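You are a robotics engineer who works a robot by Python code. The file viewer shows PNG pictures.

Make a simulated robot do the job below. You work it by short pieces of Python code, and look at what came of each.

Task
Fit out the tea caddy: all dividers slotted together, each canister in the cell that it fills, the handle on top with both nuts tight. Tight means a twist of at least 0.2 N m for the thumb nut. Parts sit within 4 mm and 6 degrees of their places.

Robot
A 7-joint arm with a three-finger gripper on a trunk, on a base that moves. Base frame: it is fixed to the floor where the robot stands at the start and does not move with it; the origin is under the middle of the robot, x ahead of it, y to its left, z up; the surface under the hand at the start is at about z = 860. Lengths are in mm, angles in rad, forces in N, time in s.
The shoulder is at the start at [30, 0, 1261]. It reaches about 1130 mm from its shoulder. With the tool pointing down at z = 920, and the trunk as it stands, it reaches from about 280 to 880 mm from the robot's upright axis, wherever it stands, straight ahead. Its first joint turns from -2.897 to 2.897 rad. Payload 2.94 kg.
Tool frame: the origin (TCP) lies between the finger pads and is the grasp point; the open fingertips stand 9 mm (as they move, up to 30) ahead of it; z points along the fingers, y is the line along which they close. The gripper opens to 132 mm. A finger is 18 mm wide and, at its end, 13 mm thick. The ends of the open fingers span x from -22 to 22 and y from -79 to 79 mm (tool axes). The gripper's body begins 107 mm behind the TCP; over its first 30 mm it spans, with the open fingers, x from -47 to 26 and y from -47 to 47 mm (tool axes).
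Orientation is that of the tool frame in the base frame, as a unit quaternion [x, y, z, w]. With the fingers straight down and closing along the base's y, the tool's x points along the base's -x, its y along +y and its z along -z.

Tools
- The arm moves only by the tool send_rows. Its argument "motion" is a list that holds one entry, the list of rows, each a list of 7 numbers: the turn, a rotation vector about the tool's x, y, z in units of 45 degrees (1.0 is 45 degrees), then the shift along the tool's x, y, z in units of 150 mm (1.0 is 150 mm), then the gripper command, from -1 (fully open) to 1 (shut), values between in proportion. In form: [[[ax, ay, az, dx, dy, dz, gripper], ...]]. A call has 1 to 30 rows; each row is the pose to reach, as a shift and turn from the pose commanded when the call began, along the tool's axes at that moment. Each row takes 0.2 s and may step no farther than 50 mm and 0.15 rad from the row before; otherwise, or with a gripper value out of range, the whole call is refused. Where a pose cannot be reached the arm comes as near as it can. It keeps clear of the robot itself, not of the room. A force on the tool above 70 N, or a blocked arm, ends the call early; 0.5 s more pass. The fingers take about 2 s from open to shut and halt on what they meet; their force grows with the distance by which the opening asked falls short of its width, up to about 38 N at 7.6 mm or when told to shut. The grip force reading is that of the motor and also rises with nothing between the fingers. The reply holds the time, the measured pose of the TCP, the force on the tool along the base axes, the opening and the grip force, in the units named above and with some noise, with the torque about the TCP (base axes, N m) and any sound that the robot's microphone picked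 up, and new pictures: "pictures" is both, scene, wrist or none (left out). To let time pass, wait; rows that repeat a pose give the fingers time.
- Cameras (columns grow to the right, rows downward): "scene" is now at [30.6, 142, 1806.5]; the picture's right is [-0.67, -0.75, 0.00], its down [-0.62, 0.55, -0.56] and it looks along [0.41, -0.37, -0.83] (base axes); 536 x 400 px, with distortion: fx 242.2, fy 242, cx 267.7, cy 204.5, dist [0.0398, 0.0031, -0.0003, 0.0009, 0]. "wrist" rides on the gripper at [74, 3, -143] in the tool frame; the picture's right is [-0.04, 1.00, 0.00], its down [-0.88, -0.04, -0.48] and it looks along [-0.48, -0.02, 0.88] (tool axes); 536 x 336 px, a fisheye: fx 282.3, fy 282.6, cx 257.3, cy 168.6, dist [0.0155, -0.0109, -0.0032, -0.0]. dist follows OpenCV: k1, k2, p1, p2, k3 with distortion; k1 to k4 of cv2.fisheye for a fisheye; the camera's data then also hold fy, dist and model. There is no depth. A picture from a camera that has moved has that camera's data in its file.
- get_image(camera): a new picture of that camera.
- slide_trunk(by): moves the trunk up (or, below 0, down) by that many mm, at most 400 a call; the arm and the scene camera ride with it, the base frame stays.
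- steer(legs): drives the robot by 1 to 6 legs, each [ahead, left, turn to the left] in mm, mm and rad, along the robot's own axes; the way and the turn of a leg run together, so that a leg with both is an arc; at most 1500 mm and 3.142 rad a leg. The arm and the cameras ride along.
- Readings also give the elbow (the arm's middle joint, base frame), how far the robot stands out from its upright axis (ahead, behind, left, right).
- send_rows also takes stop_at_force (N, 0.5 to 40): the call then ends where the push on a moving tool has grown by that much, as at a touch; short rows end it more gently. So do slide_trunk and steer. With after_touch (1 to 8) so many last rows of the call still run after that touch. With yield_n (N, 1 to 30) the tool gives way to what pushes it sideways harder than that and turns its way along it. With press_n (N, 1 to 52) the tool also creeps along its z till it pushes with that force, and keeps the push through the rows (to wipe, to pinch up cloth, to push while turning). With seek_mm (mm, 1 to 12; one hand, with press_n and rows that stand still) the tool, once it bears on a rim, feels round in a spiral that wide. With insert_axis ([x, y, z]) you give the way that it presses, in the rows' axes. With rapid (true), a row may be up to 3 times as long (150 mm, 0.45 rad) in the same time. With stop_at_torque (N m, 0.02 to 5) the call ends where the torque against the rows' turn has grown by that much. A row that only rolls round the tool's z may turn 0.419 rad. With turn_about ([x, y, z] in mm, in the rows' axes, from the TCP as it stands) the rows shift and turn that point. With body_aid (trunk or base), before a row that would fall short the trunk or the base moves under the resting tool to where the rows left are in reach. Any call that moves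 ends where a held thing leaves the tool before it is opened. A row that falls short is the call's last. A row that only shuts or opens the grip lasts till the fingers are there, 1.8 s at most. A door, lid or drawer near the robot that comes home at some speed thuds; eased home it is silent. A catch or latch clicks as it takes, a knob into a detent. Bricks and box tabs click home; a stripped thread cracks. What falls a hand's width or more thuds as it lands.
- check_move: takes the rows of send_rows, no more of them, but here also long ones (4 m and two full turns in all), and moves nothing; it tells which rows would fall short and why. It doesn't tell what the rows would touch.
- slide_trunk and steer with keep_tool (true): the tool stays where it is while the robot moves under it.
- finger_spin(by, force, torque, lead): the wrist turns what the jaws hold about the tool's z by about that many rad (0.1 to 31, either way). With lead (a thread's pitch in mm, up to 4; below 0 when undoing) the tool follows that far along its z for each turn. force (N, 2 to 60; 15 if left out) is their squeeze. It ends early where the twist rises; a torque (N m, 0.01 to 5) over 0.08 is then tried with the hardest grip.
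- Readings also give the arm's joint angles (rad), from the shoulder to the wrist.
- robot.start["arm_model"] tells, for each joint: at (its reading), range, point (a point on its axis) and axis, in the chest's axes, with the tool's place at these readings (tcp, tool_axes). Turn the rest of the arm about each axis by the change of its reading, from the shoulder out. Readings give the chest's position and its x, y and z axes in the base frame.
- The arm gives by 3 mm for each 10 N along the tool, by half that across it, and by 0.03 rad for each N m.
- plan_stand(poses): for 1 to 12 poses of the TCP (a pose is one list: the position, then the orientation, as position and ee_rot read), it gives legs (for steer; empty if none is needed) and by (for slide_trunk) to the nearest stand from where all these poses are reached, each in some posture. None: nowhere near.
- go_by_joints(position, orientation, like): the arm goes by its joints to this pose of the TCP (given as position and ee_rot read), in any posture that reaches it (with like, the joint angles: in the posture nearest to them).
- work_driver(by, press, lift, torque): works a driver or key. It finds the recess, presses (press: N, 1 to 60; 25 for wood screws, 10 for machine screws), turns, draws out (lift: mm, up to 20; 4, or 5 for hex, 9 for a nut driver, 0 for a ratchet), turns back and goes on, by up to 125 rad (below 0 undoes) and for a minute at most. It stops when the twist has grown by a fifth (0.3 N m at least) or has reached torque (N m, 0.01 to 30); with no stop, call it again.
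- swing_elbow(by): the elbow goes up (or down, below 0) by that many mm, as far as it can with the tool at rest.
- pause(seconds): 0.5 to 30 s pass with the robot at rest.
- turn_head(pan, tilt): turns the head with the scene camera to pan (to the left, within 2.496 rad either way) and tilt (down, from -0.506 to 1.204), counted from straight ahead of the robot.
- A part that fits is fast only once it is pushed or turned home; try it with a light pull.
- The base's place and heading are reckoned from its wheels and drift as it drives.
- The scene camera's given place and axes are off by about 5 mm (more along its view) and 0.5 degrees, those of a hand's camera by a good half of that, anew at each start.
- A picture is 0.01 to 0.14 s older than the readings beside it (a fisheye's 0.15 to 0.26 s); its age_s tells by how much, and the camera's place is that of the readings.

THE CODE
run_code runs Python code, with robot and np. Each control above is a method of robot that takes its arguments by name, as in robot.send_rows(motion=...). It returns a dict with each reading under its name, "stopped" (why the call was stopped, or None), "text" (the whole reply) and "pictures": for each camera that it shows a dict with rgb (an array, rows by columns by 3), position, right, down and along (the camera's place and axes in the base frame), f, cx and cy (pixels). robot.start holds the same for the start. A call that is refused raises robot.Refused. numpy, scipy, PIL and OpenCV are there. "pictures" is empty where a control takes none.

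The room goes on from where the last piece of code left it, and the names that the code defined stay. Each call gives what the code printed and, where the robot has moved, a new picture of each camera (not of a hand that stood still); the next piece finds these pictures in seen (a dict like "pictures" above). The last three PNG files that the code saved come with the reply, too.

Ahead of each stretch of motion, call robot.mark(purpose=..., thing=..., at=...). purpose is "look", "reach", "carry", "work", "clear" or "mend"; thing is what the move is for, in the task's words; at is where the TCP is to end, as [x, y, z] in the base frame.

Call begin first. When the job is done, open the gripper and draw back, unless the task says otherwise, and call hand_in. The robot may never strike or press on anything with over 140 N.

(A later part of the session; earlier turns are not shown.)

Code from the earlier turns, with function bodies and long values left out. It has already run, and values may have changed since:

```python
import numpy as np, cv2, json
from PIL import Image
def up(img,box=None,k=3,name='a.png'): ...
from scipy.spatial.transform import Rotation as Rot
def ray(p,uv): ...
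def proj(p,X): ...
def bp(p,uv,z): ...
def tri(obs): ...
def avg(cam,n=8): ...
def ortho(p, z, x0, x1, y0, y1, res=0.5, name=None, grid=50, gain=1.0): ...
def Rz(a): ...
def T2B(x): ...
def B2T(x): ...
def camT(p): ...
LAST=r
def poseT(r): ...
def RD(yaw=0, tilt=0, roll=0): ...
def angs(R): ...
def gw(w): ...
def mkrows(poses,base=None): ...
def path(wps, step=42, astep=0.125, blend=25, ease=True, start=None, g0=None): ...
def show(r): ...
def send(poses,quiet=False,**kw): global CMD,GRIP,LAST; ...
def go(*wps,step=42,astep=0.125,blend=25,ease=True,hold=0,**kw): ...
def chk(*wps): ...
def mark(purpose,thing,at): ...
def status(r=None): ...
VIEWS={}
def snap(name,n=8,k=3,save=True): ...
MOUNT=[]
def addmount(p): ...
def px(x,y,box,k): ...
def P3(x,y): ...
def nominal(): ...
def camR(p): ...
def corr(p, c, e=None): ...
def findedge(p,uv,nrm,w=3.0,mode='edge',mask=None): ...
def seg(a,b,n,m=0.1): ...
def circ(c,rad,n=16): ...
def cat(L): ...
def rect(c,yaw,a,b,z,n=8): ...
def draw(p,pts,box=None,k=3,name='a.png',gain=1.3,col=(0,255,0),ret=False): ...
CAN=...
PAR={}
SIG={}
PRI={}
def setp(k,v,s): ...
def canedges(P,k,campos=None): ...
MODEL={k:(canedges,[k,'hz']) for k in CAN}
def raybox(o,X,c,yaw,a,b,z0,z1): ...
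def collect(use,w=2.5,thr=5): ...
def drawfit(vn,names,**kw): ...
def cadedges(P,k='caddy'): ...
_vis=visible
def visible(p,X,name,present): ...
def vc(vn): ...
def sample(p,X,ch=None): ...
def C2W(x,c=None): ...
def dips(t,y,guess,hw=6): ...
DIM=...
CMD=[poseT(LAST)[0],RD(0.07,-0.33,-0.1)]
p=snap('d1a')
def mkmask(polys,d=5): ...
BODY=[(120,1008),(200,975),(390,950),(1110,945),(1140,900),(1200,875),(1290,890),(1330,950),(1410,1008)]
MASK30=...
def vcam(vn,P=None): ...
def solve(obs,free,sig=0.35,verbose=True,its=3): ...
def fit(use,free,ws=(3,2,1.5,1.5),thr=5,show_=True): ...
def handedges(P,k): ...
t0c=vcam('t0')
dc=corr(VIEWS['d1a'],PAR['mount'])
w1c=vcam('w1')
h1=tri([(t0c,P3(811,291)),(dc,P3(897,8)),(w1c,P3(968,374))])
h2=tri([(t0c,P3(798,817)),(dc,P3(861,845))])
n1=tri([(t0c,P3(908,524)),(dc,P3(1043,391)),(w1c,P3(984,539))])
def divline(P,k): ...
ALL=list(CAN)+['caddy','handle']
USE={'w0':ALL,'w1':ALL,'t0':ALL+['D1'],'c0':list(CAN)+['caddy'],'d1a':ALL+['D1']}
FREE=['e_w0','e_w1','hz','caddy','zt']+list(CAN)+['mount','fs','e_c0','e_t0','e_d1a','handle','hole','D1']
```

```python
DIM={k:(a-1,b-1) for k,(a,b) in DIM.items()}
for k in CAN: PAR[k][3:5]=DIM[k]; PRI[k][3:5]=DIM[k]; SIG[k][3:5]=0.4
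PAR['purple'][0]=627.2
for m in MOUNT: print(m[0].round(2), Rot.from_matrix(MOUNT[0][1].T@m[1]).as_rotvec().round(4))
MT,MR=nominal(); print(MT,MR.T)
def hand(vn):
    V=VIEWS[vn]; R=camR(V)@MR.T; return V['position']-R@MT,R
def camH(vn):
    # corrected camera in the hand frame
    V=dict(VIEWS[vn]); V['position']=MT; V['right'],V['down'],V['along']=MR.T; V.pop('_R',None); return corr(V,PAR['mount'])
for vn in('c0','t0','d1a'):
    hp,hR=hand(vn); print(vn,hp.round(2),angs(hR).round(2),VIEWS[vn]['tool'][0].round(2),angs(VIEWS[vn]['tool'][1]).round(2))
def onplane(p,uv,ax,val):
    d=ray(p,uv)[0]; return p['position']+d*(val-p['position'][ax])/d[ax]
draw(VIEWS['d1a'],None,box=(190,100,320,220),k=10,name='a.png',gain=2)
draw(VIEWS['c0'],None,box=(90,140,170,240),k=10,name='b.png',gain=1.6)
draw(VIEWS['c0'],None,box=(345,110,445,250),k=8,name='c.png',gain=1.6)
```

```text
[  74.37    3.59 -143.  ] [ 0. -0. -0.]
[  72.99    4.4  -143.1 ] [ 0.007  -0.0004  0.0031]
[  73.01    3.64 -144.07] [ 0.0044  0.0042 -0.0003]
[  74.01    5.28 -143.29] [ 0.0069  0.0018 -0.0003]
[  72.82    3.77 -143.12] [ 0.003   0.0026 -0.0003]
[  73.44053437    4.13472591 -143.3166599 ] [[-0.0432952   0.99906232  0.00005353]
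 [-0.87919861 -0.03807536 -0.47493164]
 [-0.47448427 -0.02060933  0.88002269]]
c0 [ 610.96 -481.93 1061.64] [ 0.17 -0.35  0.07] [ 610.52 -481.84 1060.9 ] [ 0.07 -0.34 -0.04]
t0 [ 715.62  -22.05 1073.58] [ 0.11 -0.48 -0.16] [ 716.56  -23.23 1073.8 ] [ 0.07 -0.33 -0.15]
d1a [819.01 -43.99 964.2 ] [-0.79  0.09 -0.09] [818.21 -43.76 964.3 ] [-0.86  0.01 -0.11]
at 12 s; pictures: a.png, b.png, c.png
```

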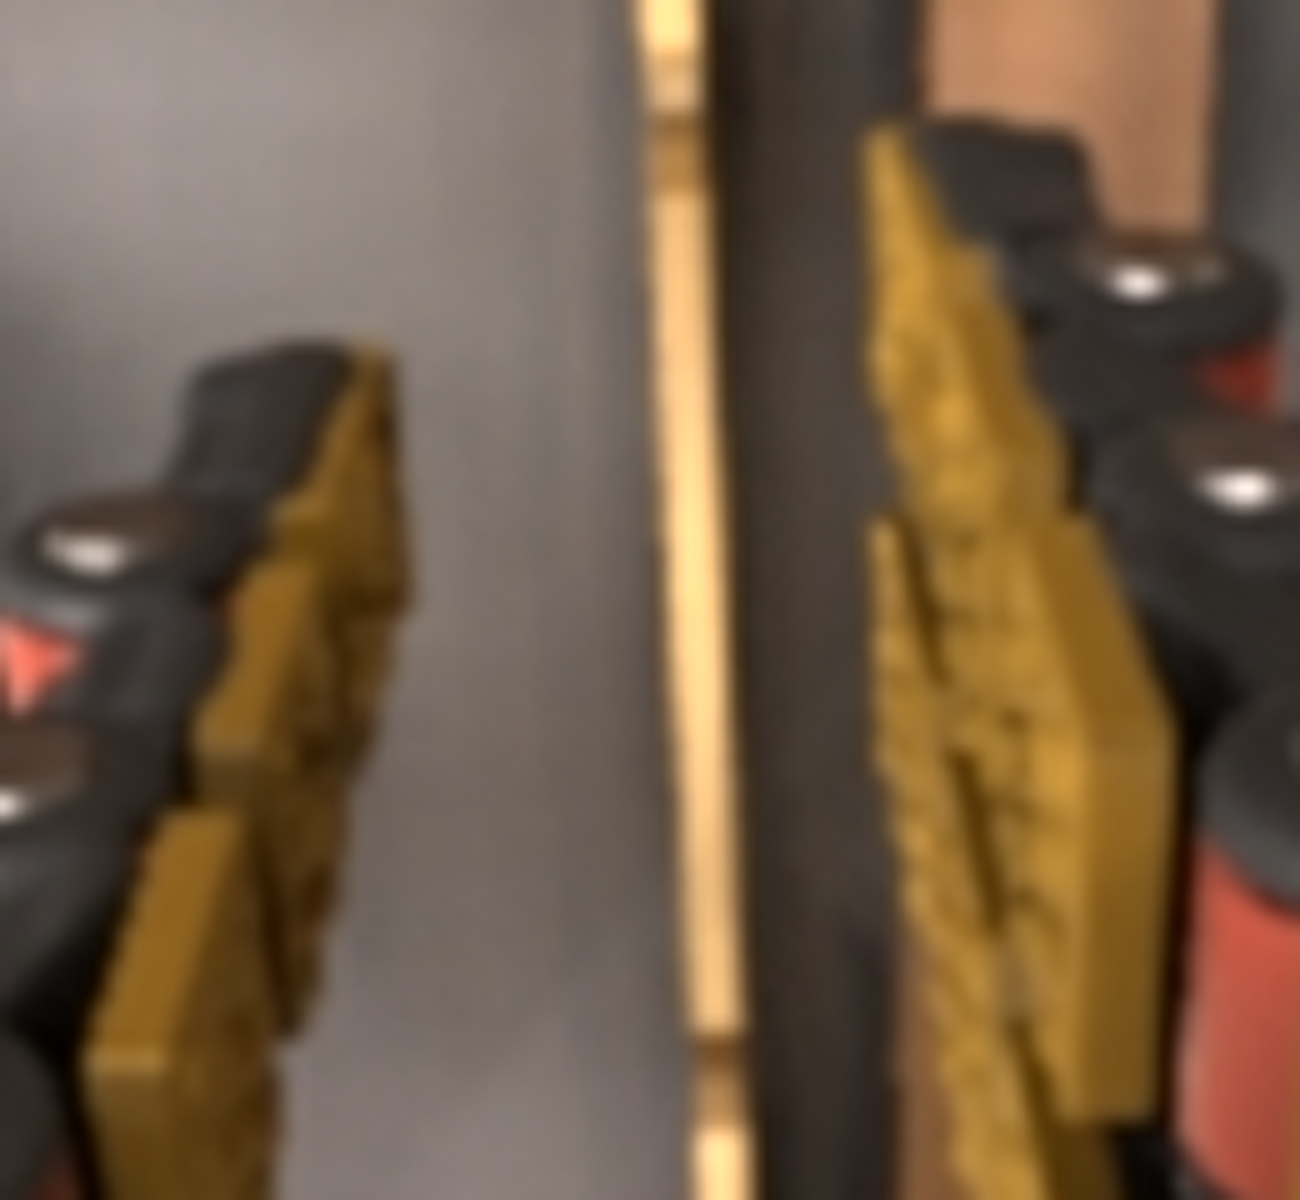

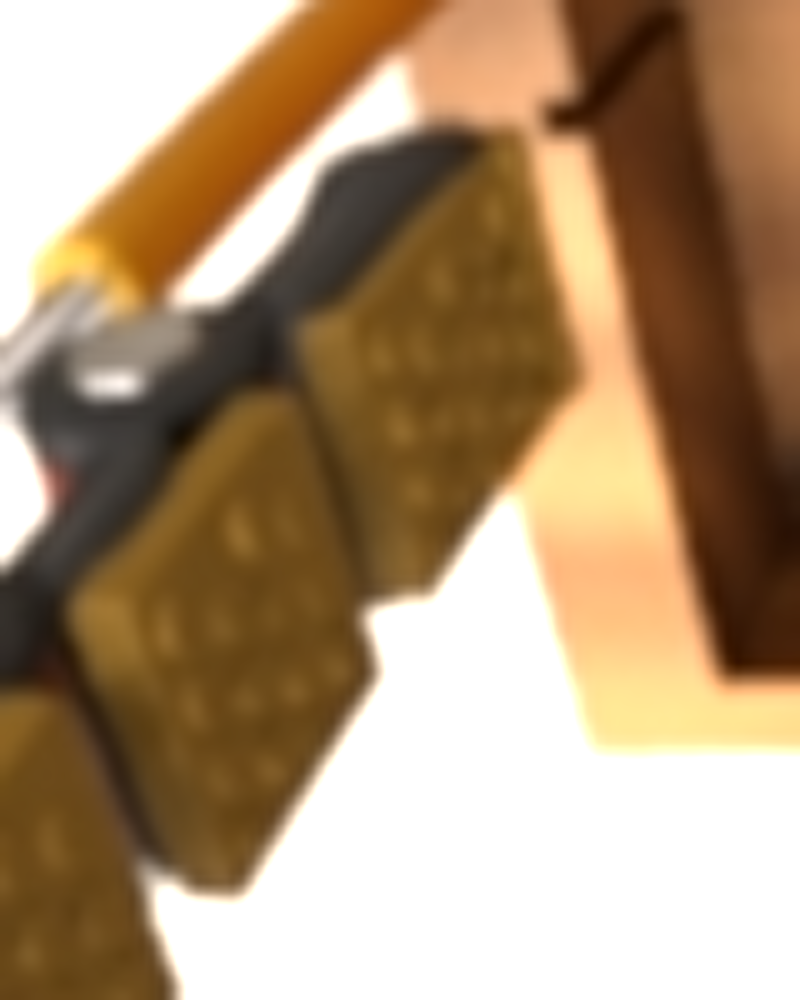

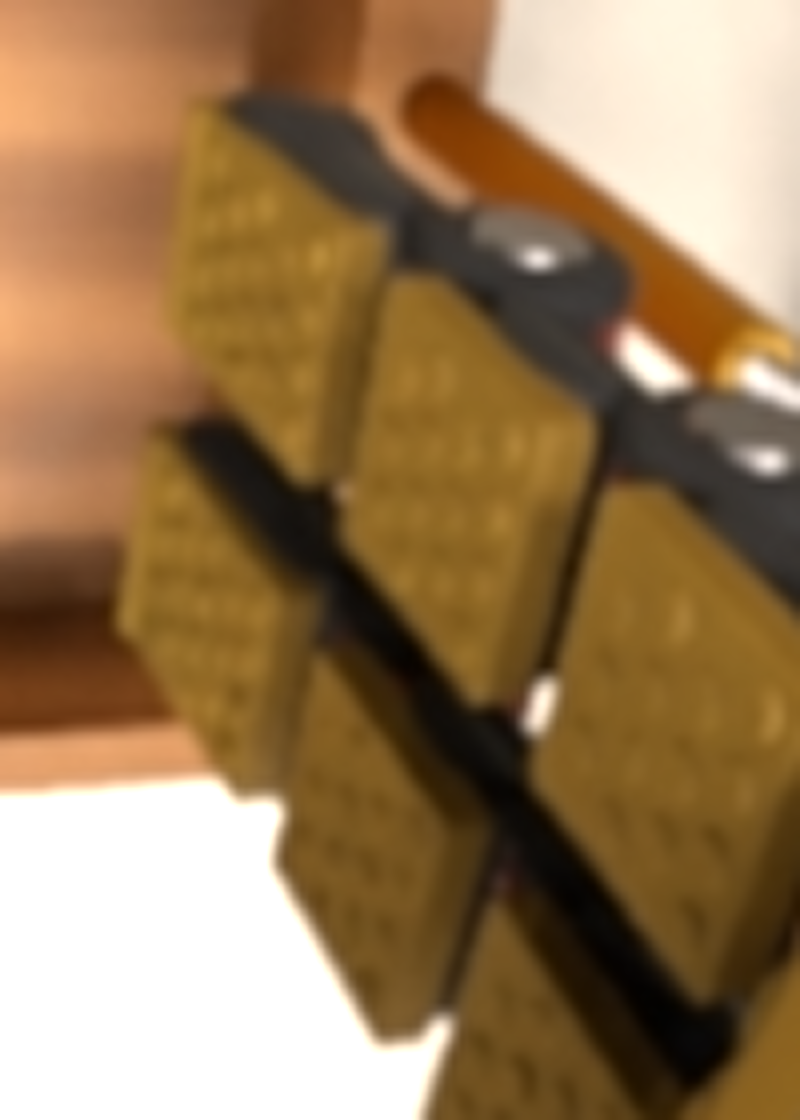

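```python
ch=camH('d1a')
for nm,uv,y in [('thumb +x',px(527,130,(90,140),10),-66.05),('thumb -x',px(585,378,(90,140),10),-66.05),('f1 +x',px(190,100,(345,110),8),66.05),('f1 -x',px(168,320,(345,110),8),66.05),('f2 +x',px(152,428,(345,110),8),66.05),('f2 -x',px(115,625,(345,110),8),66.05),
   ('30 thumb +x',px(395,348,(190,100),10),-15.25),('30 thumb -x',px(412,600,(190,100),10),-15.25),('30 f1 +x',px(865,130,(190,100),10),15.25),('30 f2 +x',px(872,522,(190,100),10),15.25),('30 f2 -x',px(877,735,(190,100),10),15.25)]:
    print(nm,onplane(ch,uv,1,y).round(1), onplane(ch,uv,2,9 if abs(y)>60 else 29).round(1))
p=vcam('d1a'); c=PAR['D1']; t=np.arange(735,975,0.1)
X=np.c_[t,c[1]+(t-c[0])*np.tan(np.radians(c[2])),np.full_like(t,c[3])]
import matplotlib
matplotlib.use('Agg')
import matplotlib.pyplot as plt
plt.figure(figsize=(14,6))
t=np.arange(660,975,0.1); X=np.c_[t,c[1]+(t-c[0])*np.tan(np.radians(c[2])),np.full_like(t,c[3])]
for v in('d1a','t0'): plt.plot(t,sample(vcam(v),X),label=v)
plt.xticks(np.arange(660,980,10)); plt.grid(); plt.legend(); plt.savefig('a.png'); plt.close()
```

```text
thumb +x [ 10.1 -66.    1.3] [  6.7 -69.8   9. ]
thumb -x [ -6.5 -66.    1. ] [-10.9 -70.    9. ]
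f1 +x [21.1 66.   7.1] [20.5 66.8  9. ]
f1 -x [ 4.  66.   6.3] [ 2.7 67.2  9. ]
f2 +x [-5.2 66.   6.5] [-6.5 67.1  9. ]
f2 -x [-23.9  66.1   7.9] [-24.6  66.5   9. ]
30 thumb +x [ 13.  -15.2  14.6] [  7.5 -17.   29. ]
30 thumb -x [ -2.2 -15.3  11.7] [-10.6 -17.4  29. ]
30 f1 +x [12.  15.2 58.1] [20.9 13.6 29. ]
30 f2 +x [-19.3  15.2  57.2] [-6.2 13.6 29. ]
30 f2 -x [-36.1  15.2  53.6] [-22.4  13.8  29. ]
Traceback (most recent call last):
  File "code20", line 8, in <module>
    import matplotlib
ModuleNotFoundError: No module named 'matplotlib'
at 12 s; pictures: none, as the robot has not moved
```

```python
def plot(curves,name='a.png',xt=10,W=1500,H=600):
    im=np.full((H,W,3),255,np.uint8); x0=min(c[0].min() for c in curves); x1=max(c[0].max() for c in curves); y0=min(c[1].min() for c in curves); y1=max(c[1].max() for c in curves)
    for x in np.arange(np.ceil(x0/xt)*xt,x1,xt):
        X=int((x-x0)/(x1-x0)*(W-1)); cv2.line(im,(X,0),(X,H),(220,220,220),1); cv2.putText(im,'%g'%x,(X-12,H-5),0,0.4,(0,0,0),1)
    for c,col in zip(curves,[(200,0,0),(0,0,200),(0,150,0),(0,0,0),(200,120,0)]):
        pts=np.c_[(c[0]-x0)/(x1-x0)*(W-1),(H-25)*(1-(c[1]-y0)/(y1-y0))].astype(np.int32); cv2.polylines(im,[pts],False,col,1,cv2.LINE_AA)
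    Image.fromarray(im).save(name)
d=np.array([0.0,1.6,3.5]); PAR['mount'][:3]+=MR.T@d; PRI['mount'][:3]=PAR['mount'][:3]; SIG['mount'][:3]=0.4
PRI['mount'][3:]=PAR['mount'][3:]; SIG['mount'][3:]=2.5
dw=RD(0)@d
for k in list(CAN)+['caddy','handle','D1']: PAR[k][:2]+=dw[:2]
PAR['hz'][[0,1,3]]+=dw[2]; PAR['caddy'][7]+=dw[2]; PAR['zt']+=dw[2]; PAR['handle'][5]+=dw[2]; PAR['D1'][3]+=dw[2]; PRI['D1'][3]=893.3; SIG['D1'][3]=0.3
for k in('c0','t0','d1a'):
    PRI['e_'+k][:3]=(VIEWS[k]['tool'][0]-hand(k)[0])*0.7
SIG['fs'][:]=[1,.2,.2]
obs=fit(USE,FREE,ws=(2,1.5,1.5),show_=['hz','caddy','zt','mount','fs','e_c0','e_t0','e_d1a','handle','D1','purple','brown'])
c=PAR['D1']; t=np.arange(660,975,0.1); X=np.c_[t,c[1]+(t-c[0])*np.tan(np.radians(c[2])),np.full_like(t,c[3])]
plot([(t,sample(vcam(v),X)) for v in('d1a','t0')])
```

```text
n 2589 median abs px 0.147
hz [921.32 940.8    9.8  861.89] +- [0.61 0.6  0.05 0.68]
caddy [ 638.72 -472.4     0.06  209.86  281.23   12.03   22.12  908.76] +- [0.87 0.77 0.1  0.33 0.47 0.09 0.11 0.65]
zt [860.12] +- [0.72]
purple [ 627.58 -146.93    0.68   76.32   57.33] +- [0.58 0.59 0.28 0.22 0.21]
brown [ 728.73 -117.01   26.56   80.73   74.91] +- [0.57 0.57 0.23 0.2  0.23]
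mount [ 1.14 -2.23  5.54  2.78  1.98 -0.42] +- [0.4  0.4  0.39 1.05 1.23 1.57]
fs [0.15 0.02 0.03] +- [0.68 0.19 0.18]
e_c0 [-0.72 -2.36 -1.98 -1.27 -1.1  -1.1 ] +- [0.76 0.7  0.47 0.95 1.01 0.83]
e_t0 [ 0.47 -0.03 -0.29  1.26 -1.56  0.63] +- [0.37 0.37 0.35 0.74 0.72 0.68]
e_d1a [-0.3  -0.06  0.92 -0.92  1.93 -0.12] +- [0.37 0.37 0.35 0.78 0.75 0.7 ]
handle [878.96 -10.92  -2.33 334.23  24.42 871.39 308.01] +- [0.74 0.66 0.11 0.68 0.18 0.78 0.73]
D1 [821.5  -41.88  -0.67 893.32] +- [0.01 0.6  0.11 0.3 ]
at 12 s; pictures: a.png
```

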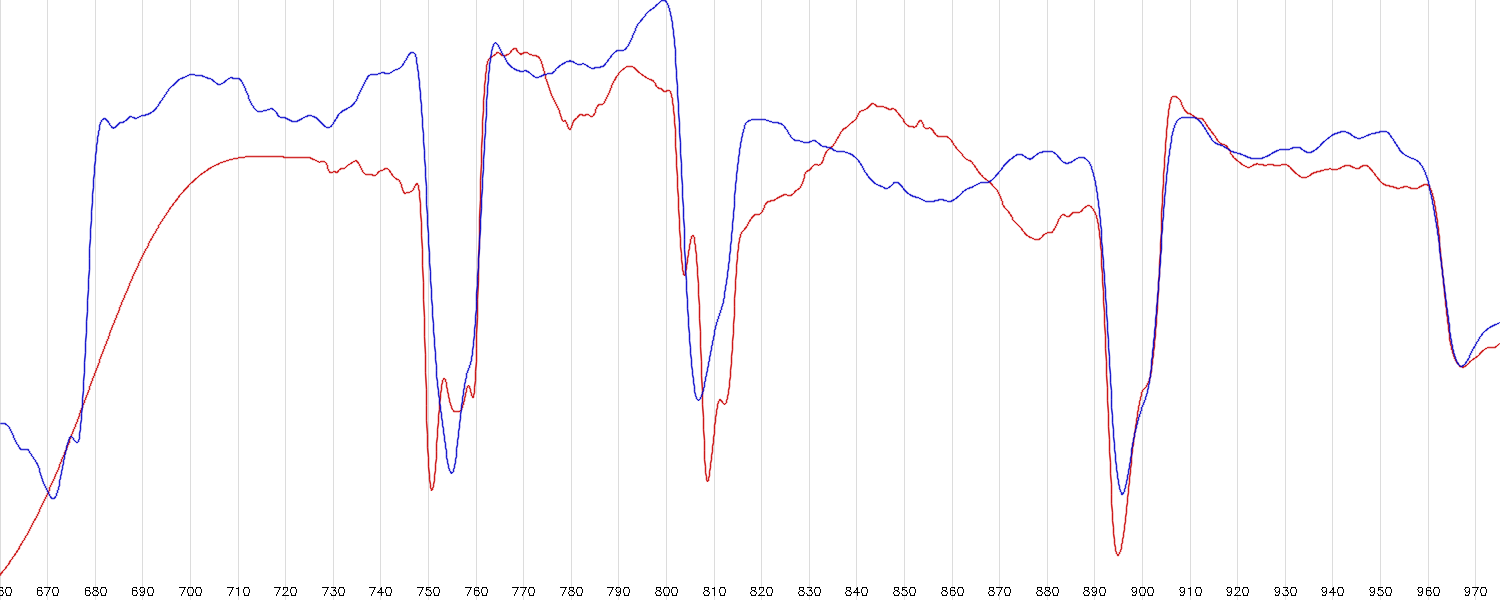

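```python
def handM(vn):
    q=vcam(vn); ch=camH(vn); R=camR(q)@camR(ch).T
    return q['position']-R@ch['position'],R
OFF=[np.zeros(3),np.eye(3)]
def sync(vn):
    hp,hR=handM(vn); OFF[0]=CMD[0]-hp; OFF[1]=CMD[1]@hR.T
    print('hand',hp.round(2),angs(hR).round(2),'cmd-hand',OFF[0].round(2),np.degrees(Rot.from_matrix(OFF[1]).as_rotvec()).round(2))
def W(p,R,g=None): return (np.array(p,float)+OFF[0],OFF[1]@R,g)
sync('d1a')
g=[820.4,-41.9,906]; Rg=RD(-0.67)
mark('reach','first long divider',g)
r=go(W(g,Rg,gw(18)),step=22)
r=send([(CMD[0],CMD[1],1.0)])
p=snap('d1b'); addmount(p)
```

```text
hand [818.44 -44.18 964.98] [-0.8  -0.02 -0.14] cmd-hand [-0.44  1.18  0.02] [ 0.14 -0.03  0.1 ]
t 14.3 pos [819.6 -40.2 905. ] ang [-0.86 -0.35  0.07] F [ 0.6 -0.1  0.2] M [-0.01  0.04  0.02] w 18.1 gf 0.0 stop None
   > joints allow a turn about the tool's z of: [2.793, -3.142]
t 15.2 pos [820.5 -39.9 906.5] ang [-0.74  0.09  0.24] F [ 0.3 -0.1 -0.2] M [0. 0. 0.] w 4.0 gf 31.1 stop None
   > mean force: [0.26, -0.14, 0.35]
   > joints allow a turn about the tool's z of: [2.793, -3.142]
at 15 s; pictures: scene, wrist, w.png
```

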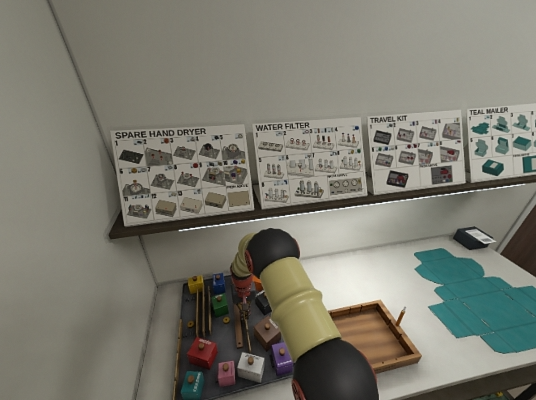

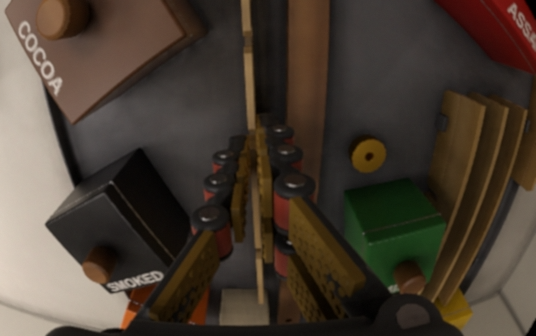

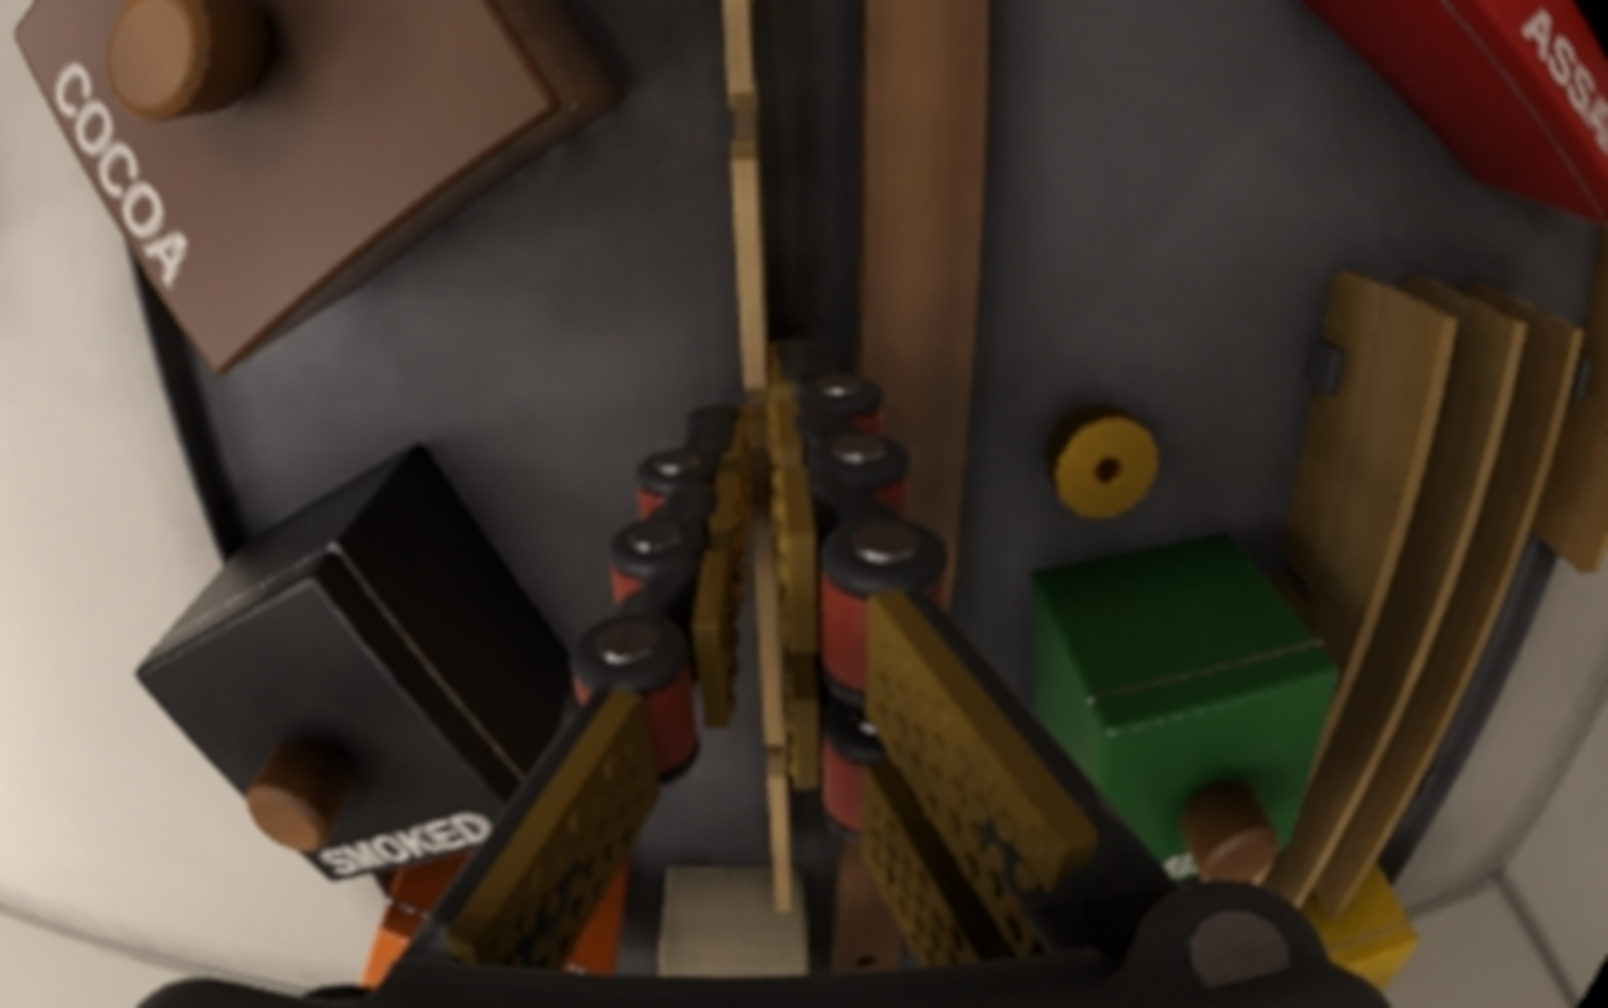

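```python
cad=PAR['caddy']
tg=[cad[0]+23.6,cad[1],966]
mark('carry','first long divider',tg)
r=go(W([820,-42,955],RD(-0.67)),W([815,-60,1003],RD(0)),W([810,-250,1003],RD(50)),W([775,-440,1000],RD(88)),W([690,-472,985],RD(90)),W(tg,RD(90)),blend=25,step=38,hold=1)
status()
p=snap('d1c'); addmount(p)
```

```text
t 20.3 pos [ 659.4 -469.2  965.6] ang [89.6   0.48  0.05] F [ 0.5 -0.2  0.1] M [-0.05  0.02 -0.02] w 4.0 gf 35.6 stop None
   > joints allow a turn about the tool's z of: [5.061, -0.698]
q [0.829, 0.424, 0.562, 1.553, 0.012, 0.602, -2.183] elbow [ 434. -317. 1554.] trunk [-325.0, 215.0] base [123.1, -181.7, 0.006]
at 20 s; pictures: scene, wrist, w.png
```

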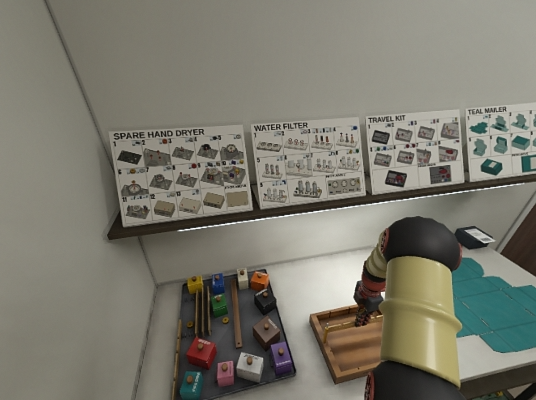

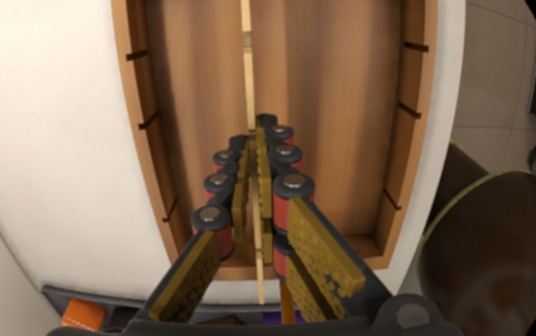

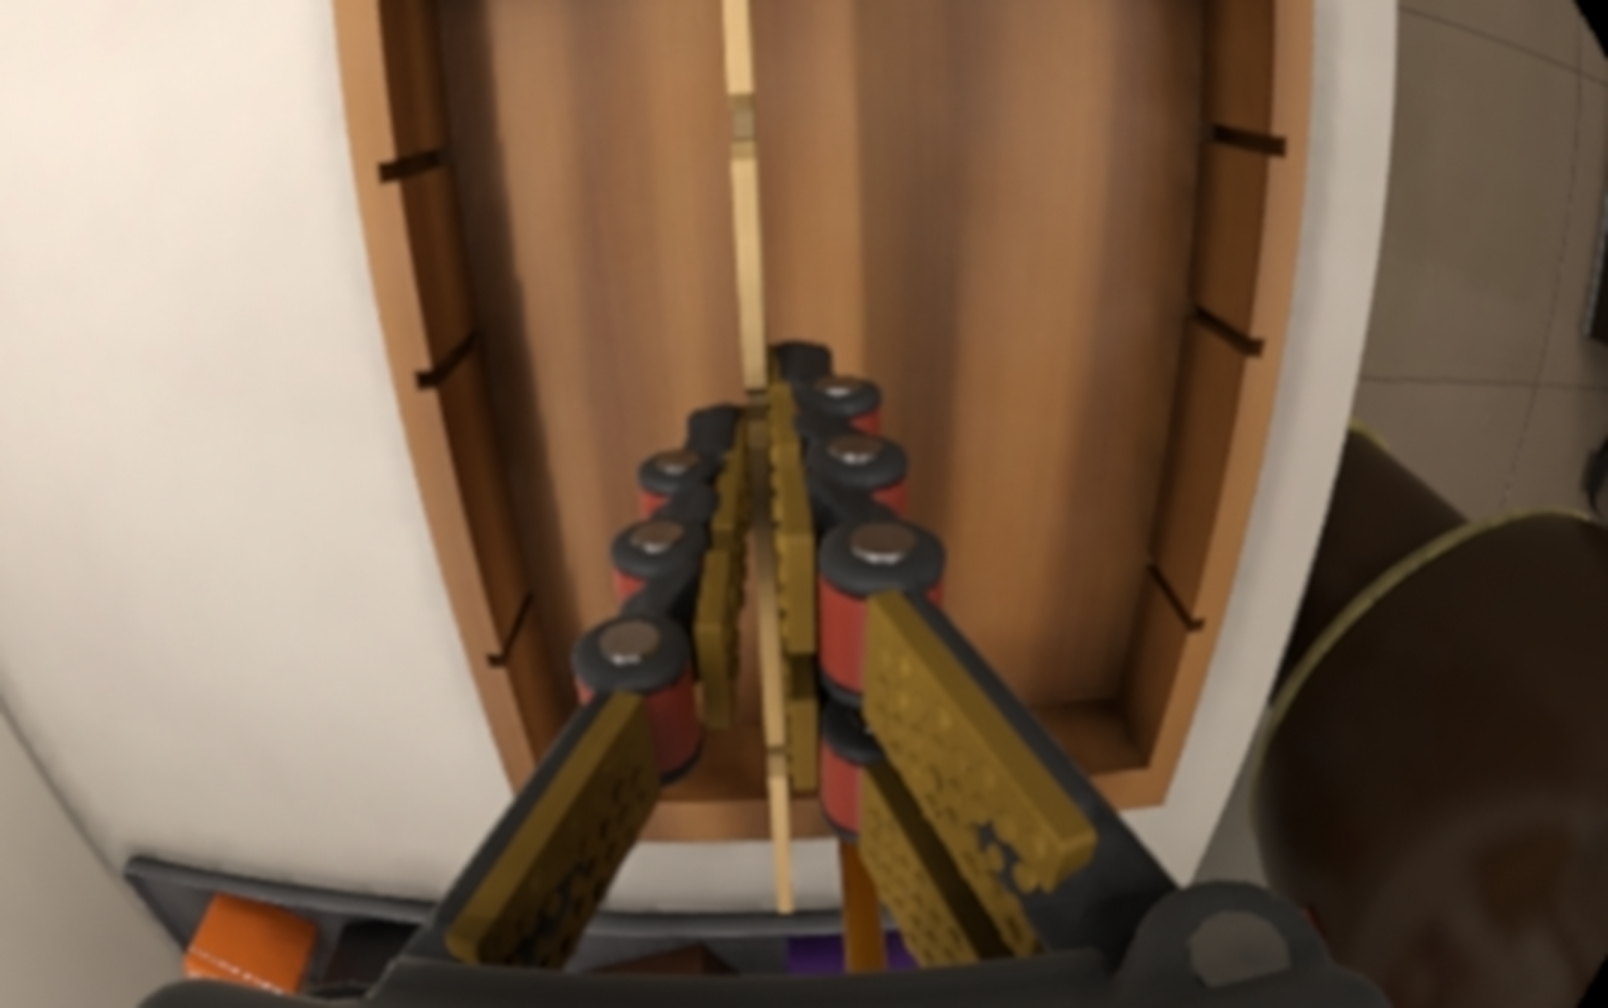

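```python
MASKC=mkmask([BODY,[(688,410),(745,400),(752,470),(735,725),(700,730),(700,760),(660,790),(520,965),(360,985),(575,705),(570,640),(610,600),(608,535),(638,510),(638,455),(685,440)],
  [(768,340),(832,340),(835,370),(882,385),(882,430),(910,450),(910,520),(948,545),(945,600),(1200,880),(1150,960),(940,960),(860,850),(818,820),(815,795),(785,790)]],5)
VIEWS['d1b']['mask']=MASKC; VIEWS['d1c']['mask']=MASKC
setp('gr',[77.4,-11.9,-65.2,-35.7,23.7,4.8,5.0],[.5,.5,.5,.5,.5,.5,.5])
def grooves(P,k):
    c=P['caddy']; g=P['gr']; L=[]; h=g[5]/2
    for s_ in(-1,1):
        for v in g[:3]:
            for e in(-h,h):
                L.append(seg([s_*(c[3]/2+1.2),v+e,0],[s_*(c[3]/2+3.4),v+e,0],2,0))
                L.append(seg([s_*c[3]/2,v+e,-4],[s_*c[3]/2,v+e,-12],2,0))
        for u in g[3:5]:
            for e in(-h,h):
                L.append(seg([u+e,s_*(c[4]/2+1.2),0],[u+e,s_*(c[4]/2+3.4),0],2,0))
                L.append(seg([u+e,s_*c[4]/2,-4],[u+e,s_*c[4]/2,-12],2,0))
    X,T=cat(L); return C2W(X,c),T@Rz(np.radians(c[2])).T
MODEL['grooves']=(grooves,['caddy','gr'])
def cadedges(P,k='caddy'):
    c=P[k]
    def rc(a,b,z,n):
        C=[np.array([sx*a/2,sy*b/2,z]) for sx,sy in[(1,1),(-1,1),(-1,-1),(1,-1)]]
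        return cat([seg(C[i],C[(i+1)%4],n,0.025) for i in range(4)])
    X,T=rc(c[3],c[4],0,44); X0=rc(210,281,0,44)[0]
    keep=np.ones(len(X),bool)
    for v in(77.4,-11.9,-65.2): keep&=np.abs(X0[:,1]-v)>5.5
    for u in(-35.7,23.7): keep&=np.abs(X0[:,0]-u)>5.5
    X,T=cat([(X[keep],T[keep]),rc(c[3]+2*c[5],c[4]+2*c[6],0,36),rc(c[3]+2*c[5],c[4]+2*c[6],P['zt'][0]-c[7],16)])
    return C2W(X,c),T@Rz(np.radians(c[2])).T
MODEL['caddy']=(cadedges,['caddy','zt'])
def visible(p,X,name,present):
    v=_vis(p,X,name,present); c=PAR['caddy']
    if name=='caddy':
        v&=~raybox(p['position'],X,c,c[2],c[3]+2*c[5]-3,c[4]+2*c[6]-3,PAR['zt'][0]+.3,c[7]-0.5)
    if name=='grooves':
        o=p['position']; low=X[:,2]<c[7]-1; t=(c[7]-o[2])/(X[:,2]-o[2]); Y=(o+(X-o)*t[:,None]-np.array([c[0],c[1],0]))@Rz(np.radians(c[2]))
        v&=~low|((np.abs(Y[:,0])<c[3]/2-1)&(np.abs(Y[:,1])<c[4]/2-1))
    return v
def handview(vn):
    V=dict(VIEWS[vn]); V['position']=MT.copy(); V['right'],V['down'],V['along']=MR.T; V.pop('_R',None); V['mask']=np.zeros((336,536),np.uint8); VIEWS['H'+vn]=V; return 'H'+vn
def heldT(c):
    R=Rz(np.radians(c[3]))@Rot.from_euler('y',np.radians(c[4])).as_matrix(); return np.array(c[:3]),R
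# held long divider: origin at the middle of its top face
setp('HL',[0,0,13,0,0],[3,3,3,2,0.5]); setp('hw',[4.0,5.8,142.2],[.5,.5,.5]); SLOTS=[65.2,11.9,-77.4]
def heldlong(P,k):
    o,R=heldT(P[k]); h=P['hw'][0]/2; m=P['hw'][1]; L=[]; sl=sorted(SLOTS,reverse=True)
    spans=[]
    cuts=[84]+[x for s_ in sl for x in(s_+8,s_-8)]+[-139]
    for a,b in zip(cuts[::2],cuts[1::2]):
        if a>24: spans.append((a,max(b,22)))
        if b<-92: spans.append((min(a,-92),b))
    for a,b in spans:
        if a-b>2:
            for e in(-h,h): L.append(seg([a,e,0],[b,e,0],max(2,int((a-b)/3)),0))
    for s_ in sl:
        for e in(-m,m):
            if s_+e>15 or s_+e<-60: L.append(seg([s_+e,-.5,0],[s_+e,.5,0],3,0))
    L.append(seg([-P['hw'][2],-.4,0],[-P['hw'][2],.4,0],3,0))
    X,T=cat(L); return o+X@R.T,T@R.T
MODEL['HL']=(heldlong,['HL','hw'])
for vn in('d1b','d1c'):
    hv=handview(vn); fit({hv:['HL']},['HL','hw'],ws=(3,2,1.5,1.5))
for vn in('d1b','d1c'): setp('e_'+vn,np.r_[(VIEWS[vn]['tool'][0]-hand(vn)[0])*0.6,0,0,0],[1,1,1,2,2,2])
SIG['e_d1c'][:]=[4,4,4,8,8,8]
fit({'d1c':['caddy','grooves']},['e_d1c'],ws=(5,4,3,2,1.5,1.5))
a=drawfit('d1c',['caddy','grooves'],ret=True); b=drawfit('Hd1c',['HL'],ret=True,col=(255,0,0)); Image.fromarray(a).save('a.png'); Image.fromarray(b[:,600:950]).save('b.png')
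```

```text
n 76 median abs px 0.092
HL [ 1.25 -0.15  9.99  0.08 -0.09] +- [0.11 0.04 0.39 0.03 0.22]
hw [  4.39   5.79 142.11] +- [0.08 0.08 0.41]
n 76 median abs px 0.083
HL [ 1.19 -0.12  9.87 -0.03 -0.11] +- [0.11 0.04 0.39 0.03 0.22]
hw [  4.1    5.76 142.31] +- [0.08 0.08 0.41]
n 140 median abs px 0.099
e_d1c [ 1.03 -1.17 -3.75  1.09  4.21  0.34] +- [0.62 0.24 0.14 1.08 2.37 0.56]
at 20 s; pictures: a.png, b.png
```

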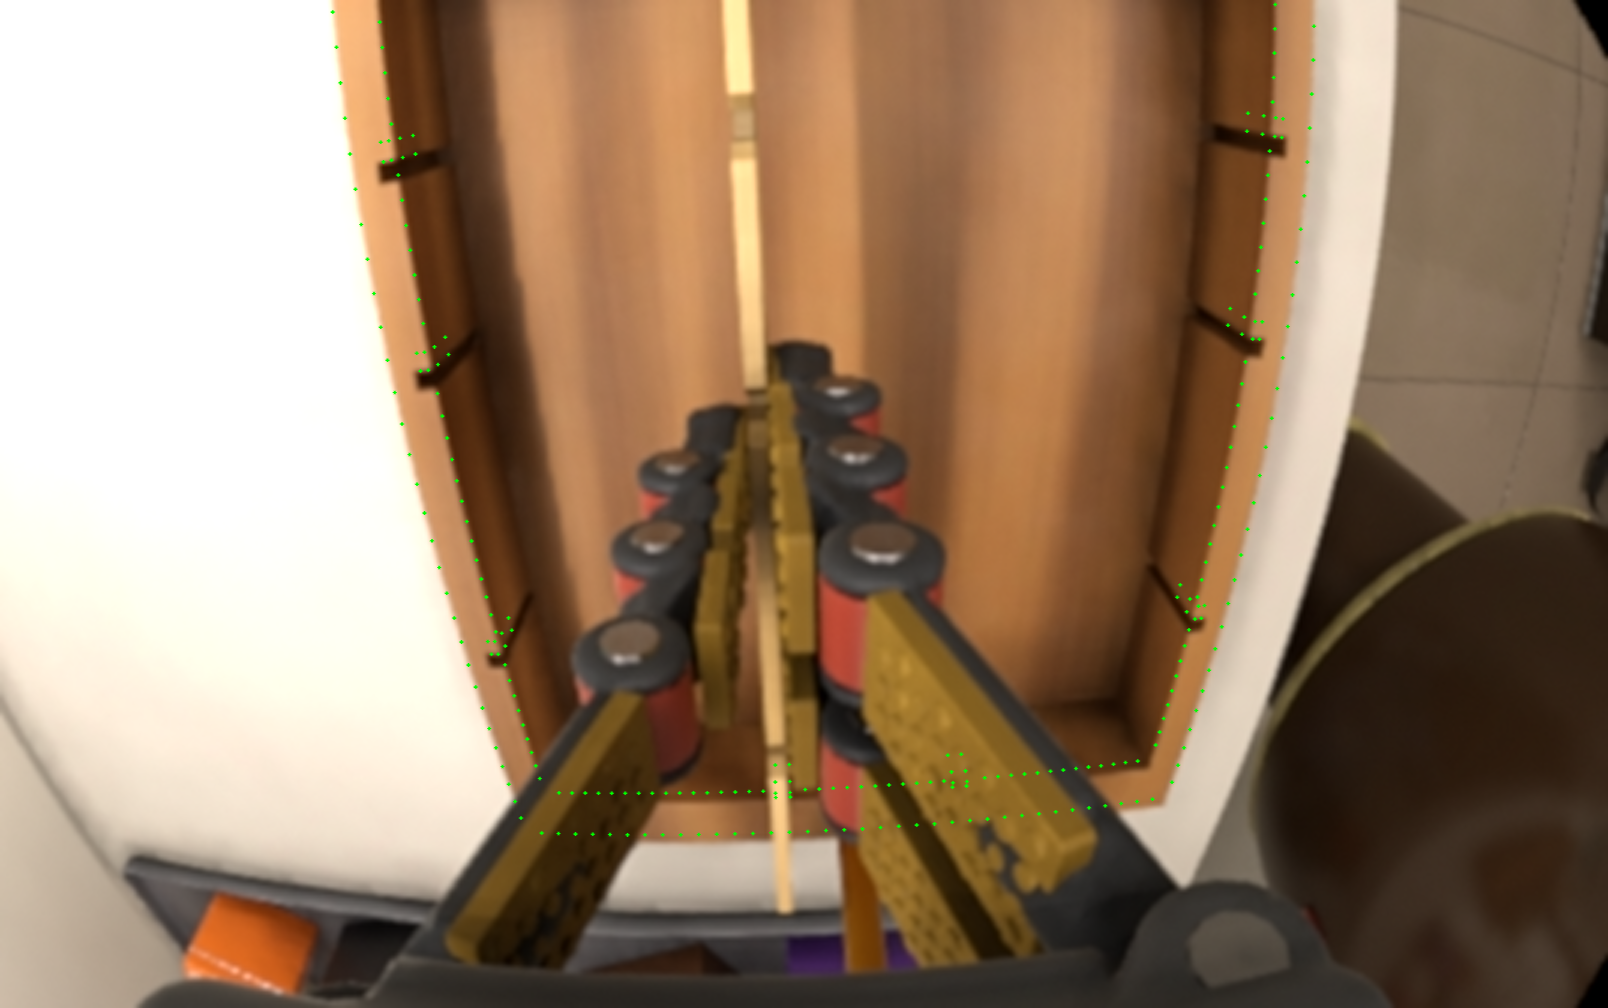

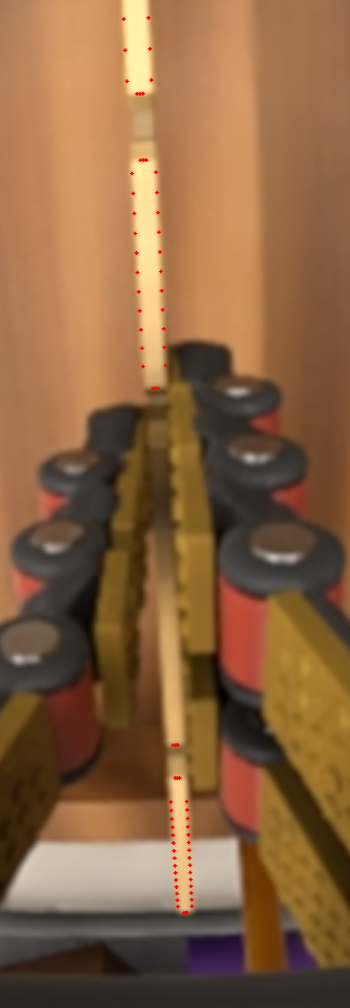

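```python
PAR['e_d1c'][:]=[1,-5.5,-3,0,0,0]; PRI['e_d1c'][:]=PAR['e_d1c']
fit({'d1c':['caddy','grooves']},['e_d1c'],ws=(3,2,1.5,1.5))
USE['c0']=USE['c0']+['grooves']; USE['d1c']=['caddy','grooves']; USE['d1b']=list(CAN)+['handle']
FREE+=['e_d1c','e_d1b','gr']; SIG['e_d1b'][:]=[3,3,3,4,4,4]
for k in('c0','t0','d1a'): SIG['e_'+k][:]=[1.5,1.5,1.5,3,3,3]
obs=fit(USE,FREE,ws=(3,2,1.5,1.5),show_=['hz','caddy','zt','mount','fs','e_c0','e_t0','e_d1a','e_d1b','e_d1c','handle','D1','gr'])
a=drawfit('d1c',['caddy','grooves'],ret=True); Image.fromarray(a).save('a.png')
hp,hR=handM('d1c'); o,R=heldT(PAR['HL'])
def toC(X):
    c=PAR['caddy']; return (np.atleast_2d(X)-np.array([c[0],c[1],c[7]]))@Rz(np.radians(c[2]))
print('hand',hp,angs(hR))
print(toC(hp+(o+np.array([[145,0,0],[-145,0,0],[145,0,31],[-145,0,31]])@R.T)@hR.T))
```

```text
n 193 median abs px 0.092
e_d1c [ 1.04 -6.16 -3.78  1.71  4.18  0.23] +- [0.41 0.18 0.12 0.78 1.52 0.48]
n 3087 median abs px 0.138
hz [921.87 941.32   9.79 862.17] +- [0.88 0.87 0.04 0.93]
caddy [ 638.58 -472.15    0.04  210.08  281.33   11.98   22.19  909.08] +- [1.1  0.97 0.13 0.32 0.47 0.06 0.1  0.9 ]
zt [860.32] +- [0.96]
mount [ 1.13 -2.23  5.53  3.07  2.26 -0.32] +- [0.39 0.39 0.39 1.38 1.56 1.93]
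fs [-0.03  0.05  0.04] +- [0.66 0.19 0.18]
e_c0 [-1.02 -2.16 -1.59 -1.23 -1.76 -1.4 ] +- [1.05 0.96 0.79 1.41 1.45 1.46]
e_t0 [ 0.06  0.74  0.19  0.9  -2.98  0.57] +- [0.88 0.85 0.76 1.37 1.34 1.42]
e_d1a [ 0.08  0.8   2.01 -2.22  3.35  0.07] +- [0.87 0.85 0.75 1.44 1.39 1.45]
handle [879.25 -10.25  -2.34 334.79  24.34 871.67 308.62] +- [1.08 1.03 0.13 0.68 0.15 1.   0.74]
D1 [821.5  -41.24  -0.67 893.31] +- [0.01 0.96 0.14 0.3 ]
e_d1c [ 0.89 -5.8  -3.34  1.67  4.03 -0.15] +- [1.32 1.11 0.77 1.57 1.98 1.55]
e_d1b [ 1.44 -1.07 -2.14  0.22  2.63  2.08] +- [0.88 0.86 0.77 1.47 1.53 1.53]
gr [ 77.55 -11.87 -65.13 -35.89  24.09   4.87   5.  ] +- [0.18 0.13 0.16 0.16 0.29 0.1  0.5 ]
hand [ 661.22472447 -473.82102803  964.29676718] [89.62397237  0.51776581  0.12795683]
[[  21.75042013 -147.77694246   43.74432015]
 [  23.71549012  142.19891359   46.92887787]
 [  21.68363834 -147.43606469   12.7462663 ]
 [  23.64870832  142.53979136   15.93082402]]
at 20 s; pictures: a.png
```

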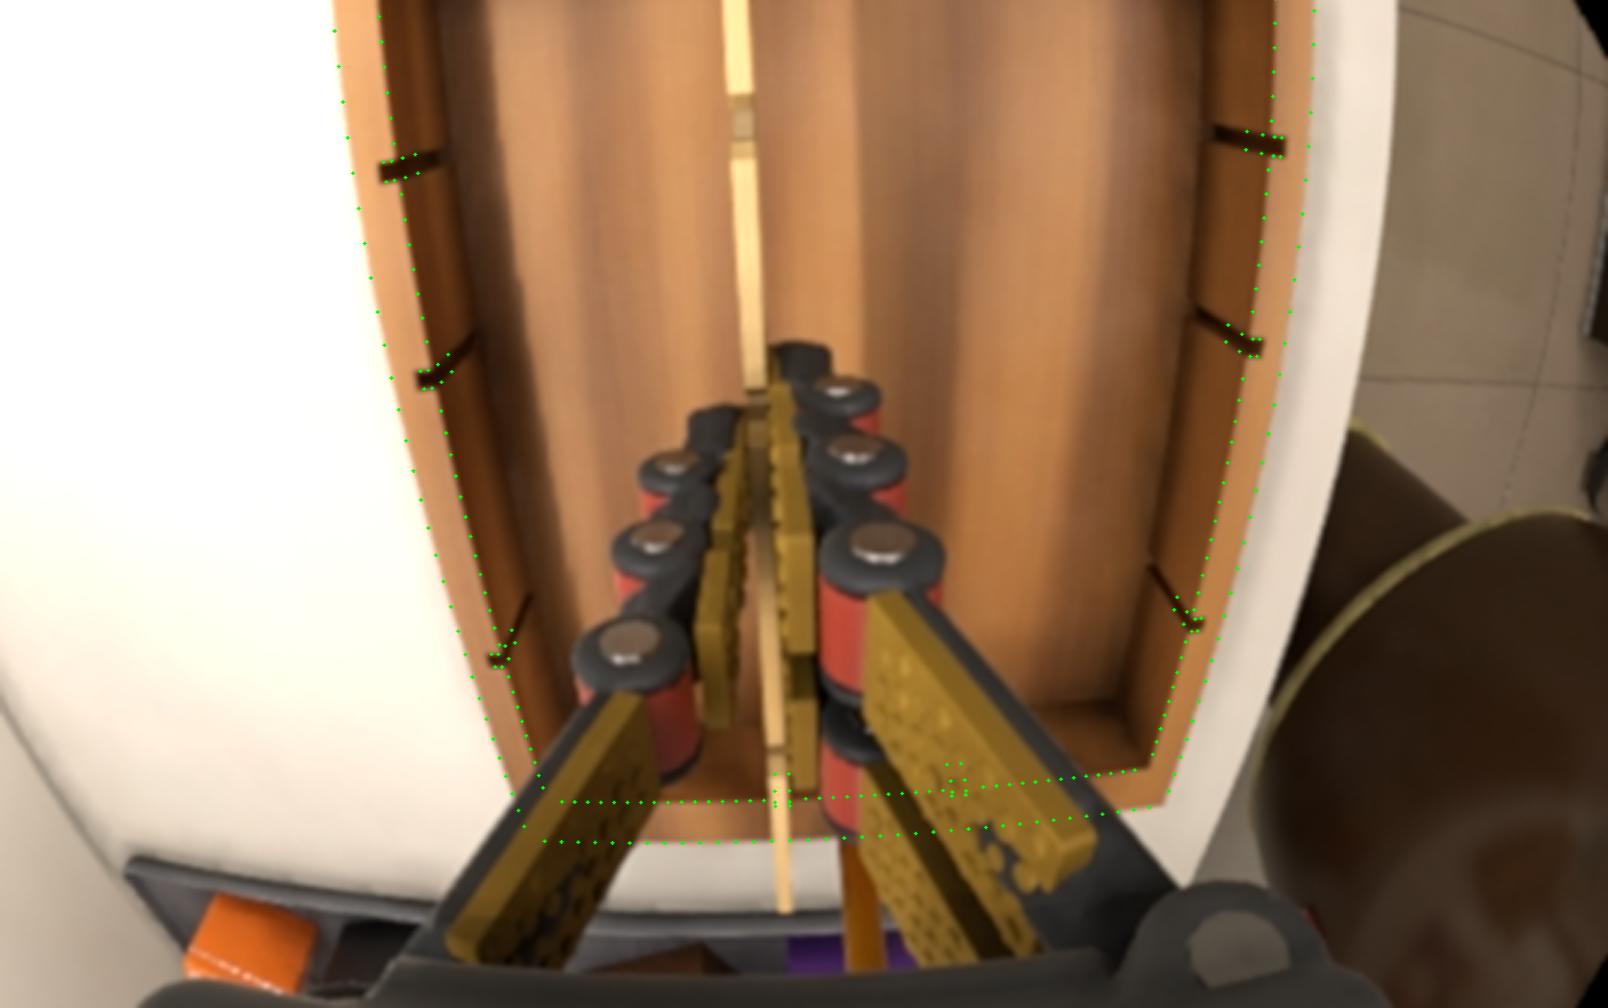

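```python
MASKD=np.maximum(MASKC,mkmask([[(715,0),(760,0),(800,920),(765,920)]],5))
VIEWS['d1c']['mask']=MASKD; VIEWS['d1b']['mask']=MASKD
PAR['gr'][3:5]=[-35.8,23.85]; PRI['gr'][:]=PAR['gr']; SIG['gr'][:]=0.15
def heldpose(key,cpos,yaw):
    # hand pose that puts the held thing's origin at cpos (caddy frame), level, with hand-like yaw
    o,R=heldT(PAR[key]); Rw=RD(yaw+PAR['caddy'][2]); hR=Rw@R.T
    return C2W(cpos)[0]-hR@o,hR
def loc(vn,names=('caddy','grooves'),guess=None,mask=None,ws=(4,3,2,1.5,1.5)):
    # place this view against the caddy, starting from where the hand was told to be
    if mask is not None: VIEWS[vn]['mask']=mask
    hp,hR=hand(vn); want=CMD[0]-OFF[0]; wR=OFF[1].T@CMD[1]
    if guess is not None: want=guess
    e=np.r_[want+wR@MT-VIEWS[vn]['position'],Rot.from_matrix(wR@hR.T).as_rotvec()*1e3]
    setp('e_'+vn,e,[4,4,4,8,8,8]); fit({vn:list(names)},['e_'+vn],ws=ws)
def ends(vn,key,half,H):
    hp,hR=handM(vn); o,R=heldT(PAR[key]); E=toC(hp+(o+np.array([[half,0,H],[-half,0,H]])@R.T)@hR.T); print('bottom ends in caddy frame',E.round(2).tolist(),'mid',E.mean(0).round(2)); return E
sync('d1c')
tp,tR=heldpose('HL',[23.85,0,31+4],90)
mark('carry','first long divider',heldpose('HL',[23.85,0,-9],90)[0])
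r=send([W(tp+[0,0,3],tR,1.0),W(tp,tR,1.0),W(tp,tR,1.0)])
p=snap('d1d'); addmount(p); loc('d1d',mask=MASKD,ws=(2.5,2,1.5,1.5)); fit({handview('d1d'):['HL']},['HL'],ws=(2,1.5)); ends('d1d','HL',145,31)
drawfit('d1d',['caddy','grooves'],name='w.png')
```

```text
hand [ 661.22 -473.82  964.3 ] [89.62  0.52  0.13] cmd-hand [0.65 2.6  1.72] [-0.38 -0.15  0.48]
t 21.0 pos [ 661.9 -467.4  955.8] ang [90.42 -0.38 -0.28] F [-0.1  0.5  0.2] M [-0.01 -0.   -0.04] w 4.0 gf 35.6 stop None
   > joints allow a turn about the tool's z of: [5.061, -0.698]
n 185 median abs px 0.076
e_d1d [ 1.31 -6.67  0.77  6.24  9.23 -4.07] +- [0.4  0.17 0.12 0.78 1.52 0.47]
n 76 median abs px 0.088
HL [ 1.28 -0.07  9.85 -0.03 -0.07] +- [0.1  0.04 0.37 0.03 0.18]
bottom ends in caddy frame [[24.37, -144.51, 8.16], [23.34, 145.49, 8.29]] mid [23.85  0.49  8.22]
at 21 s; pictures: scene, wrist, w.png
```

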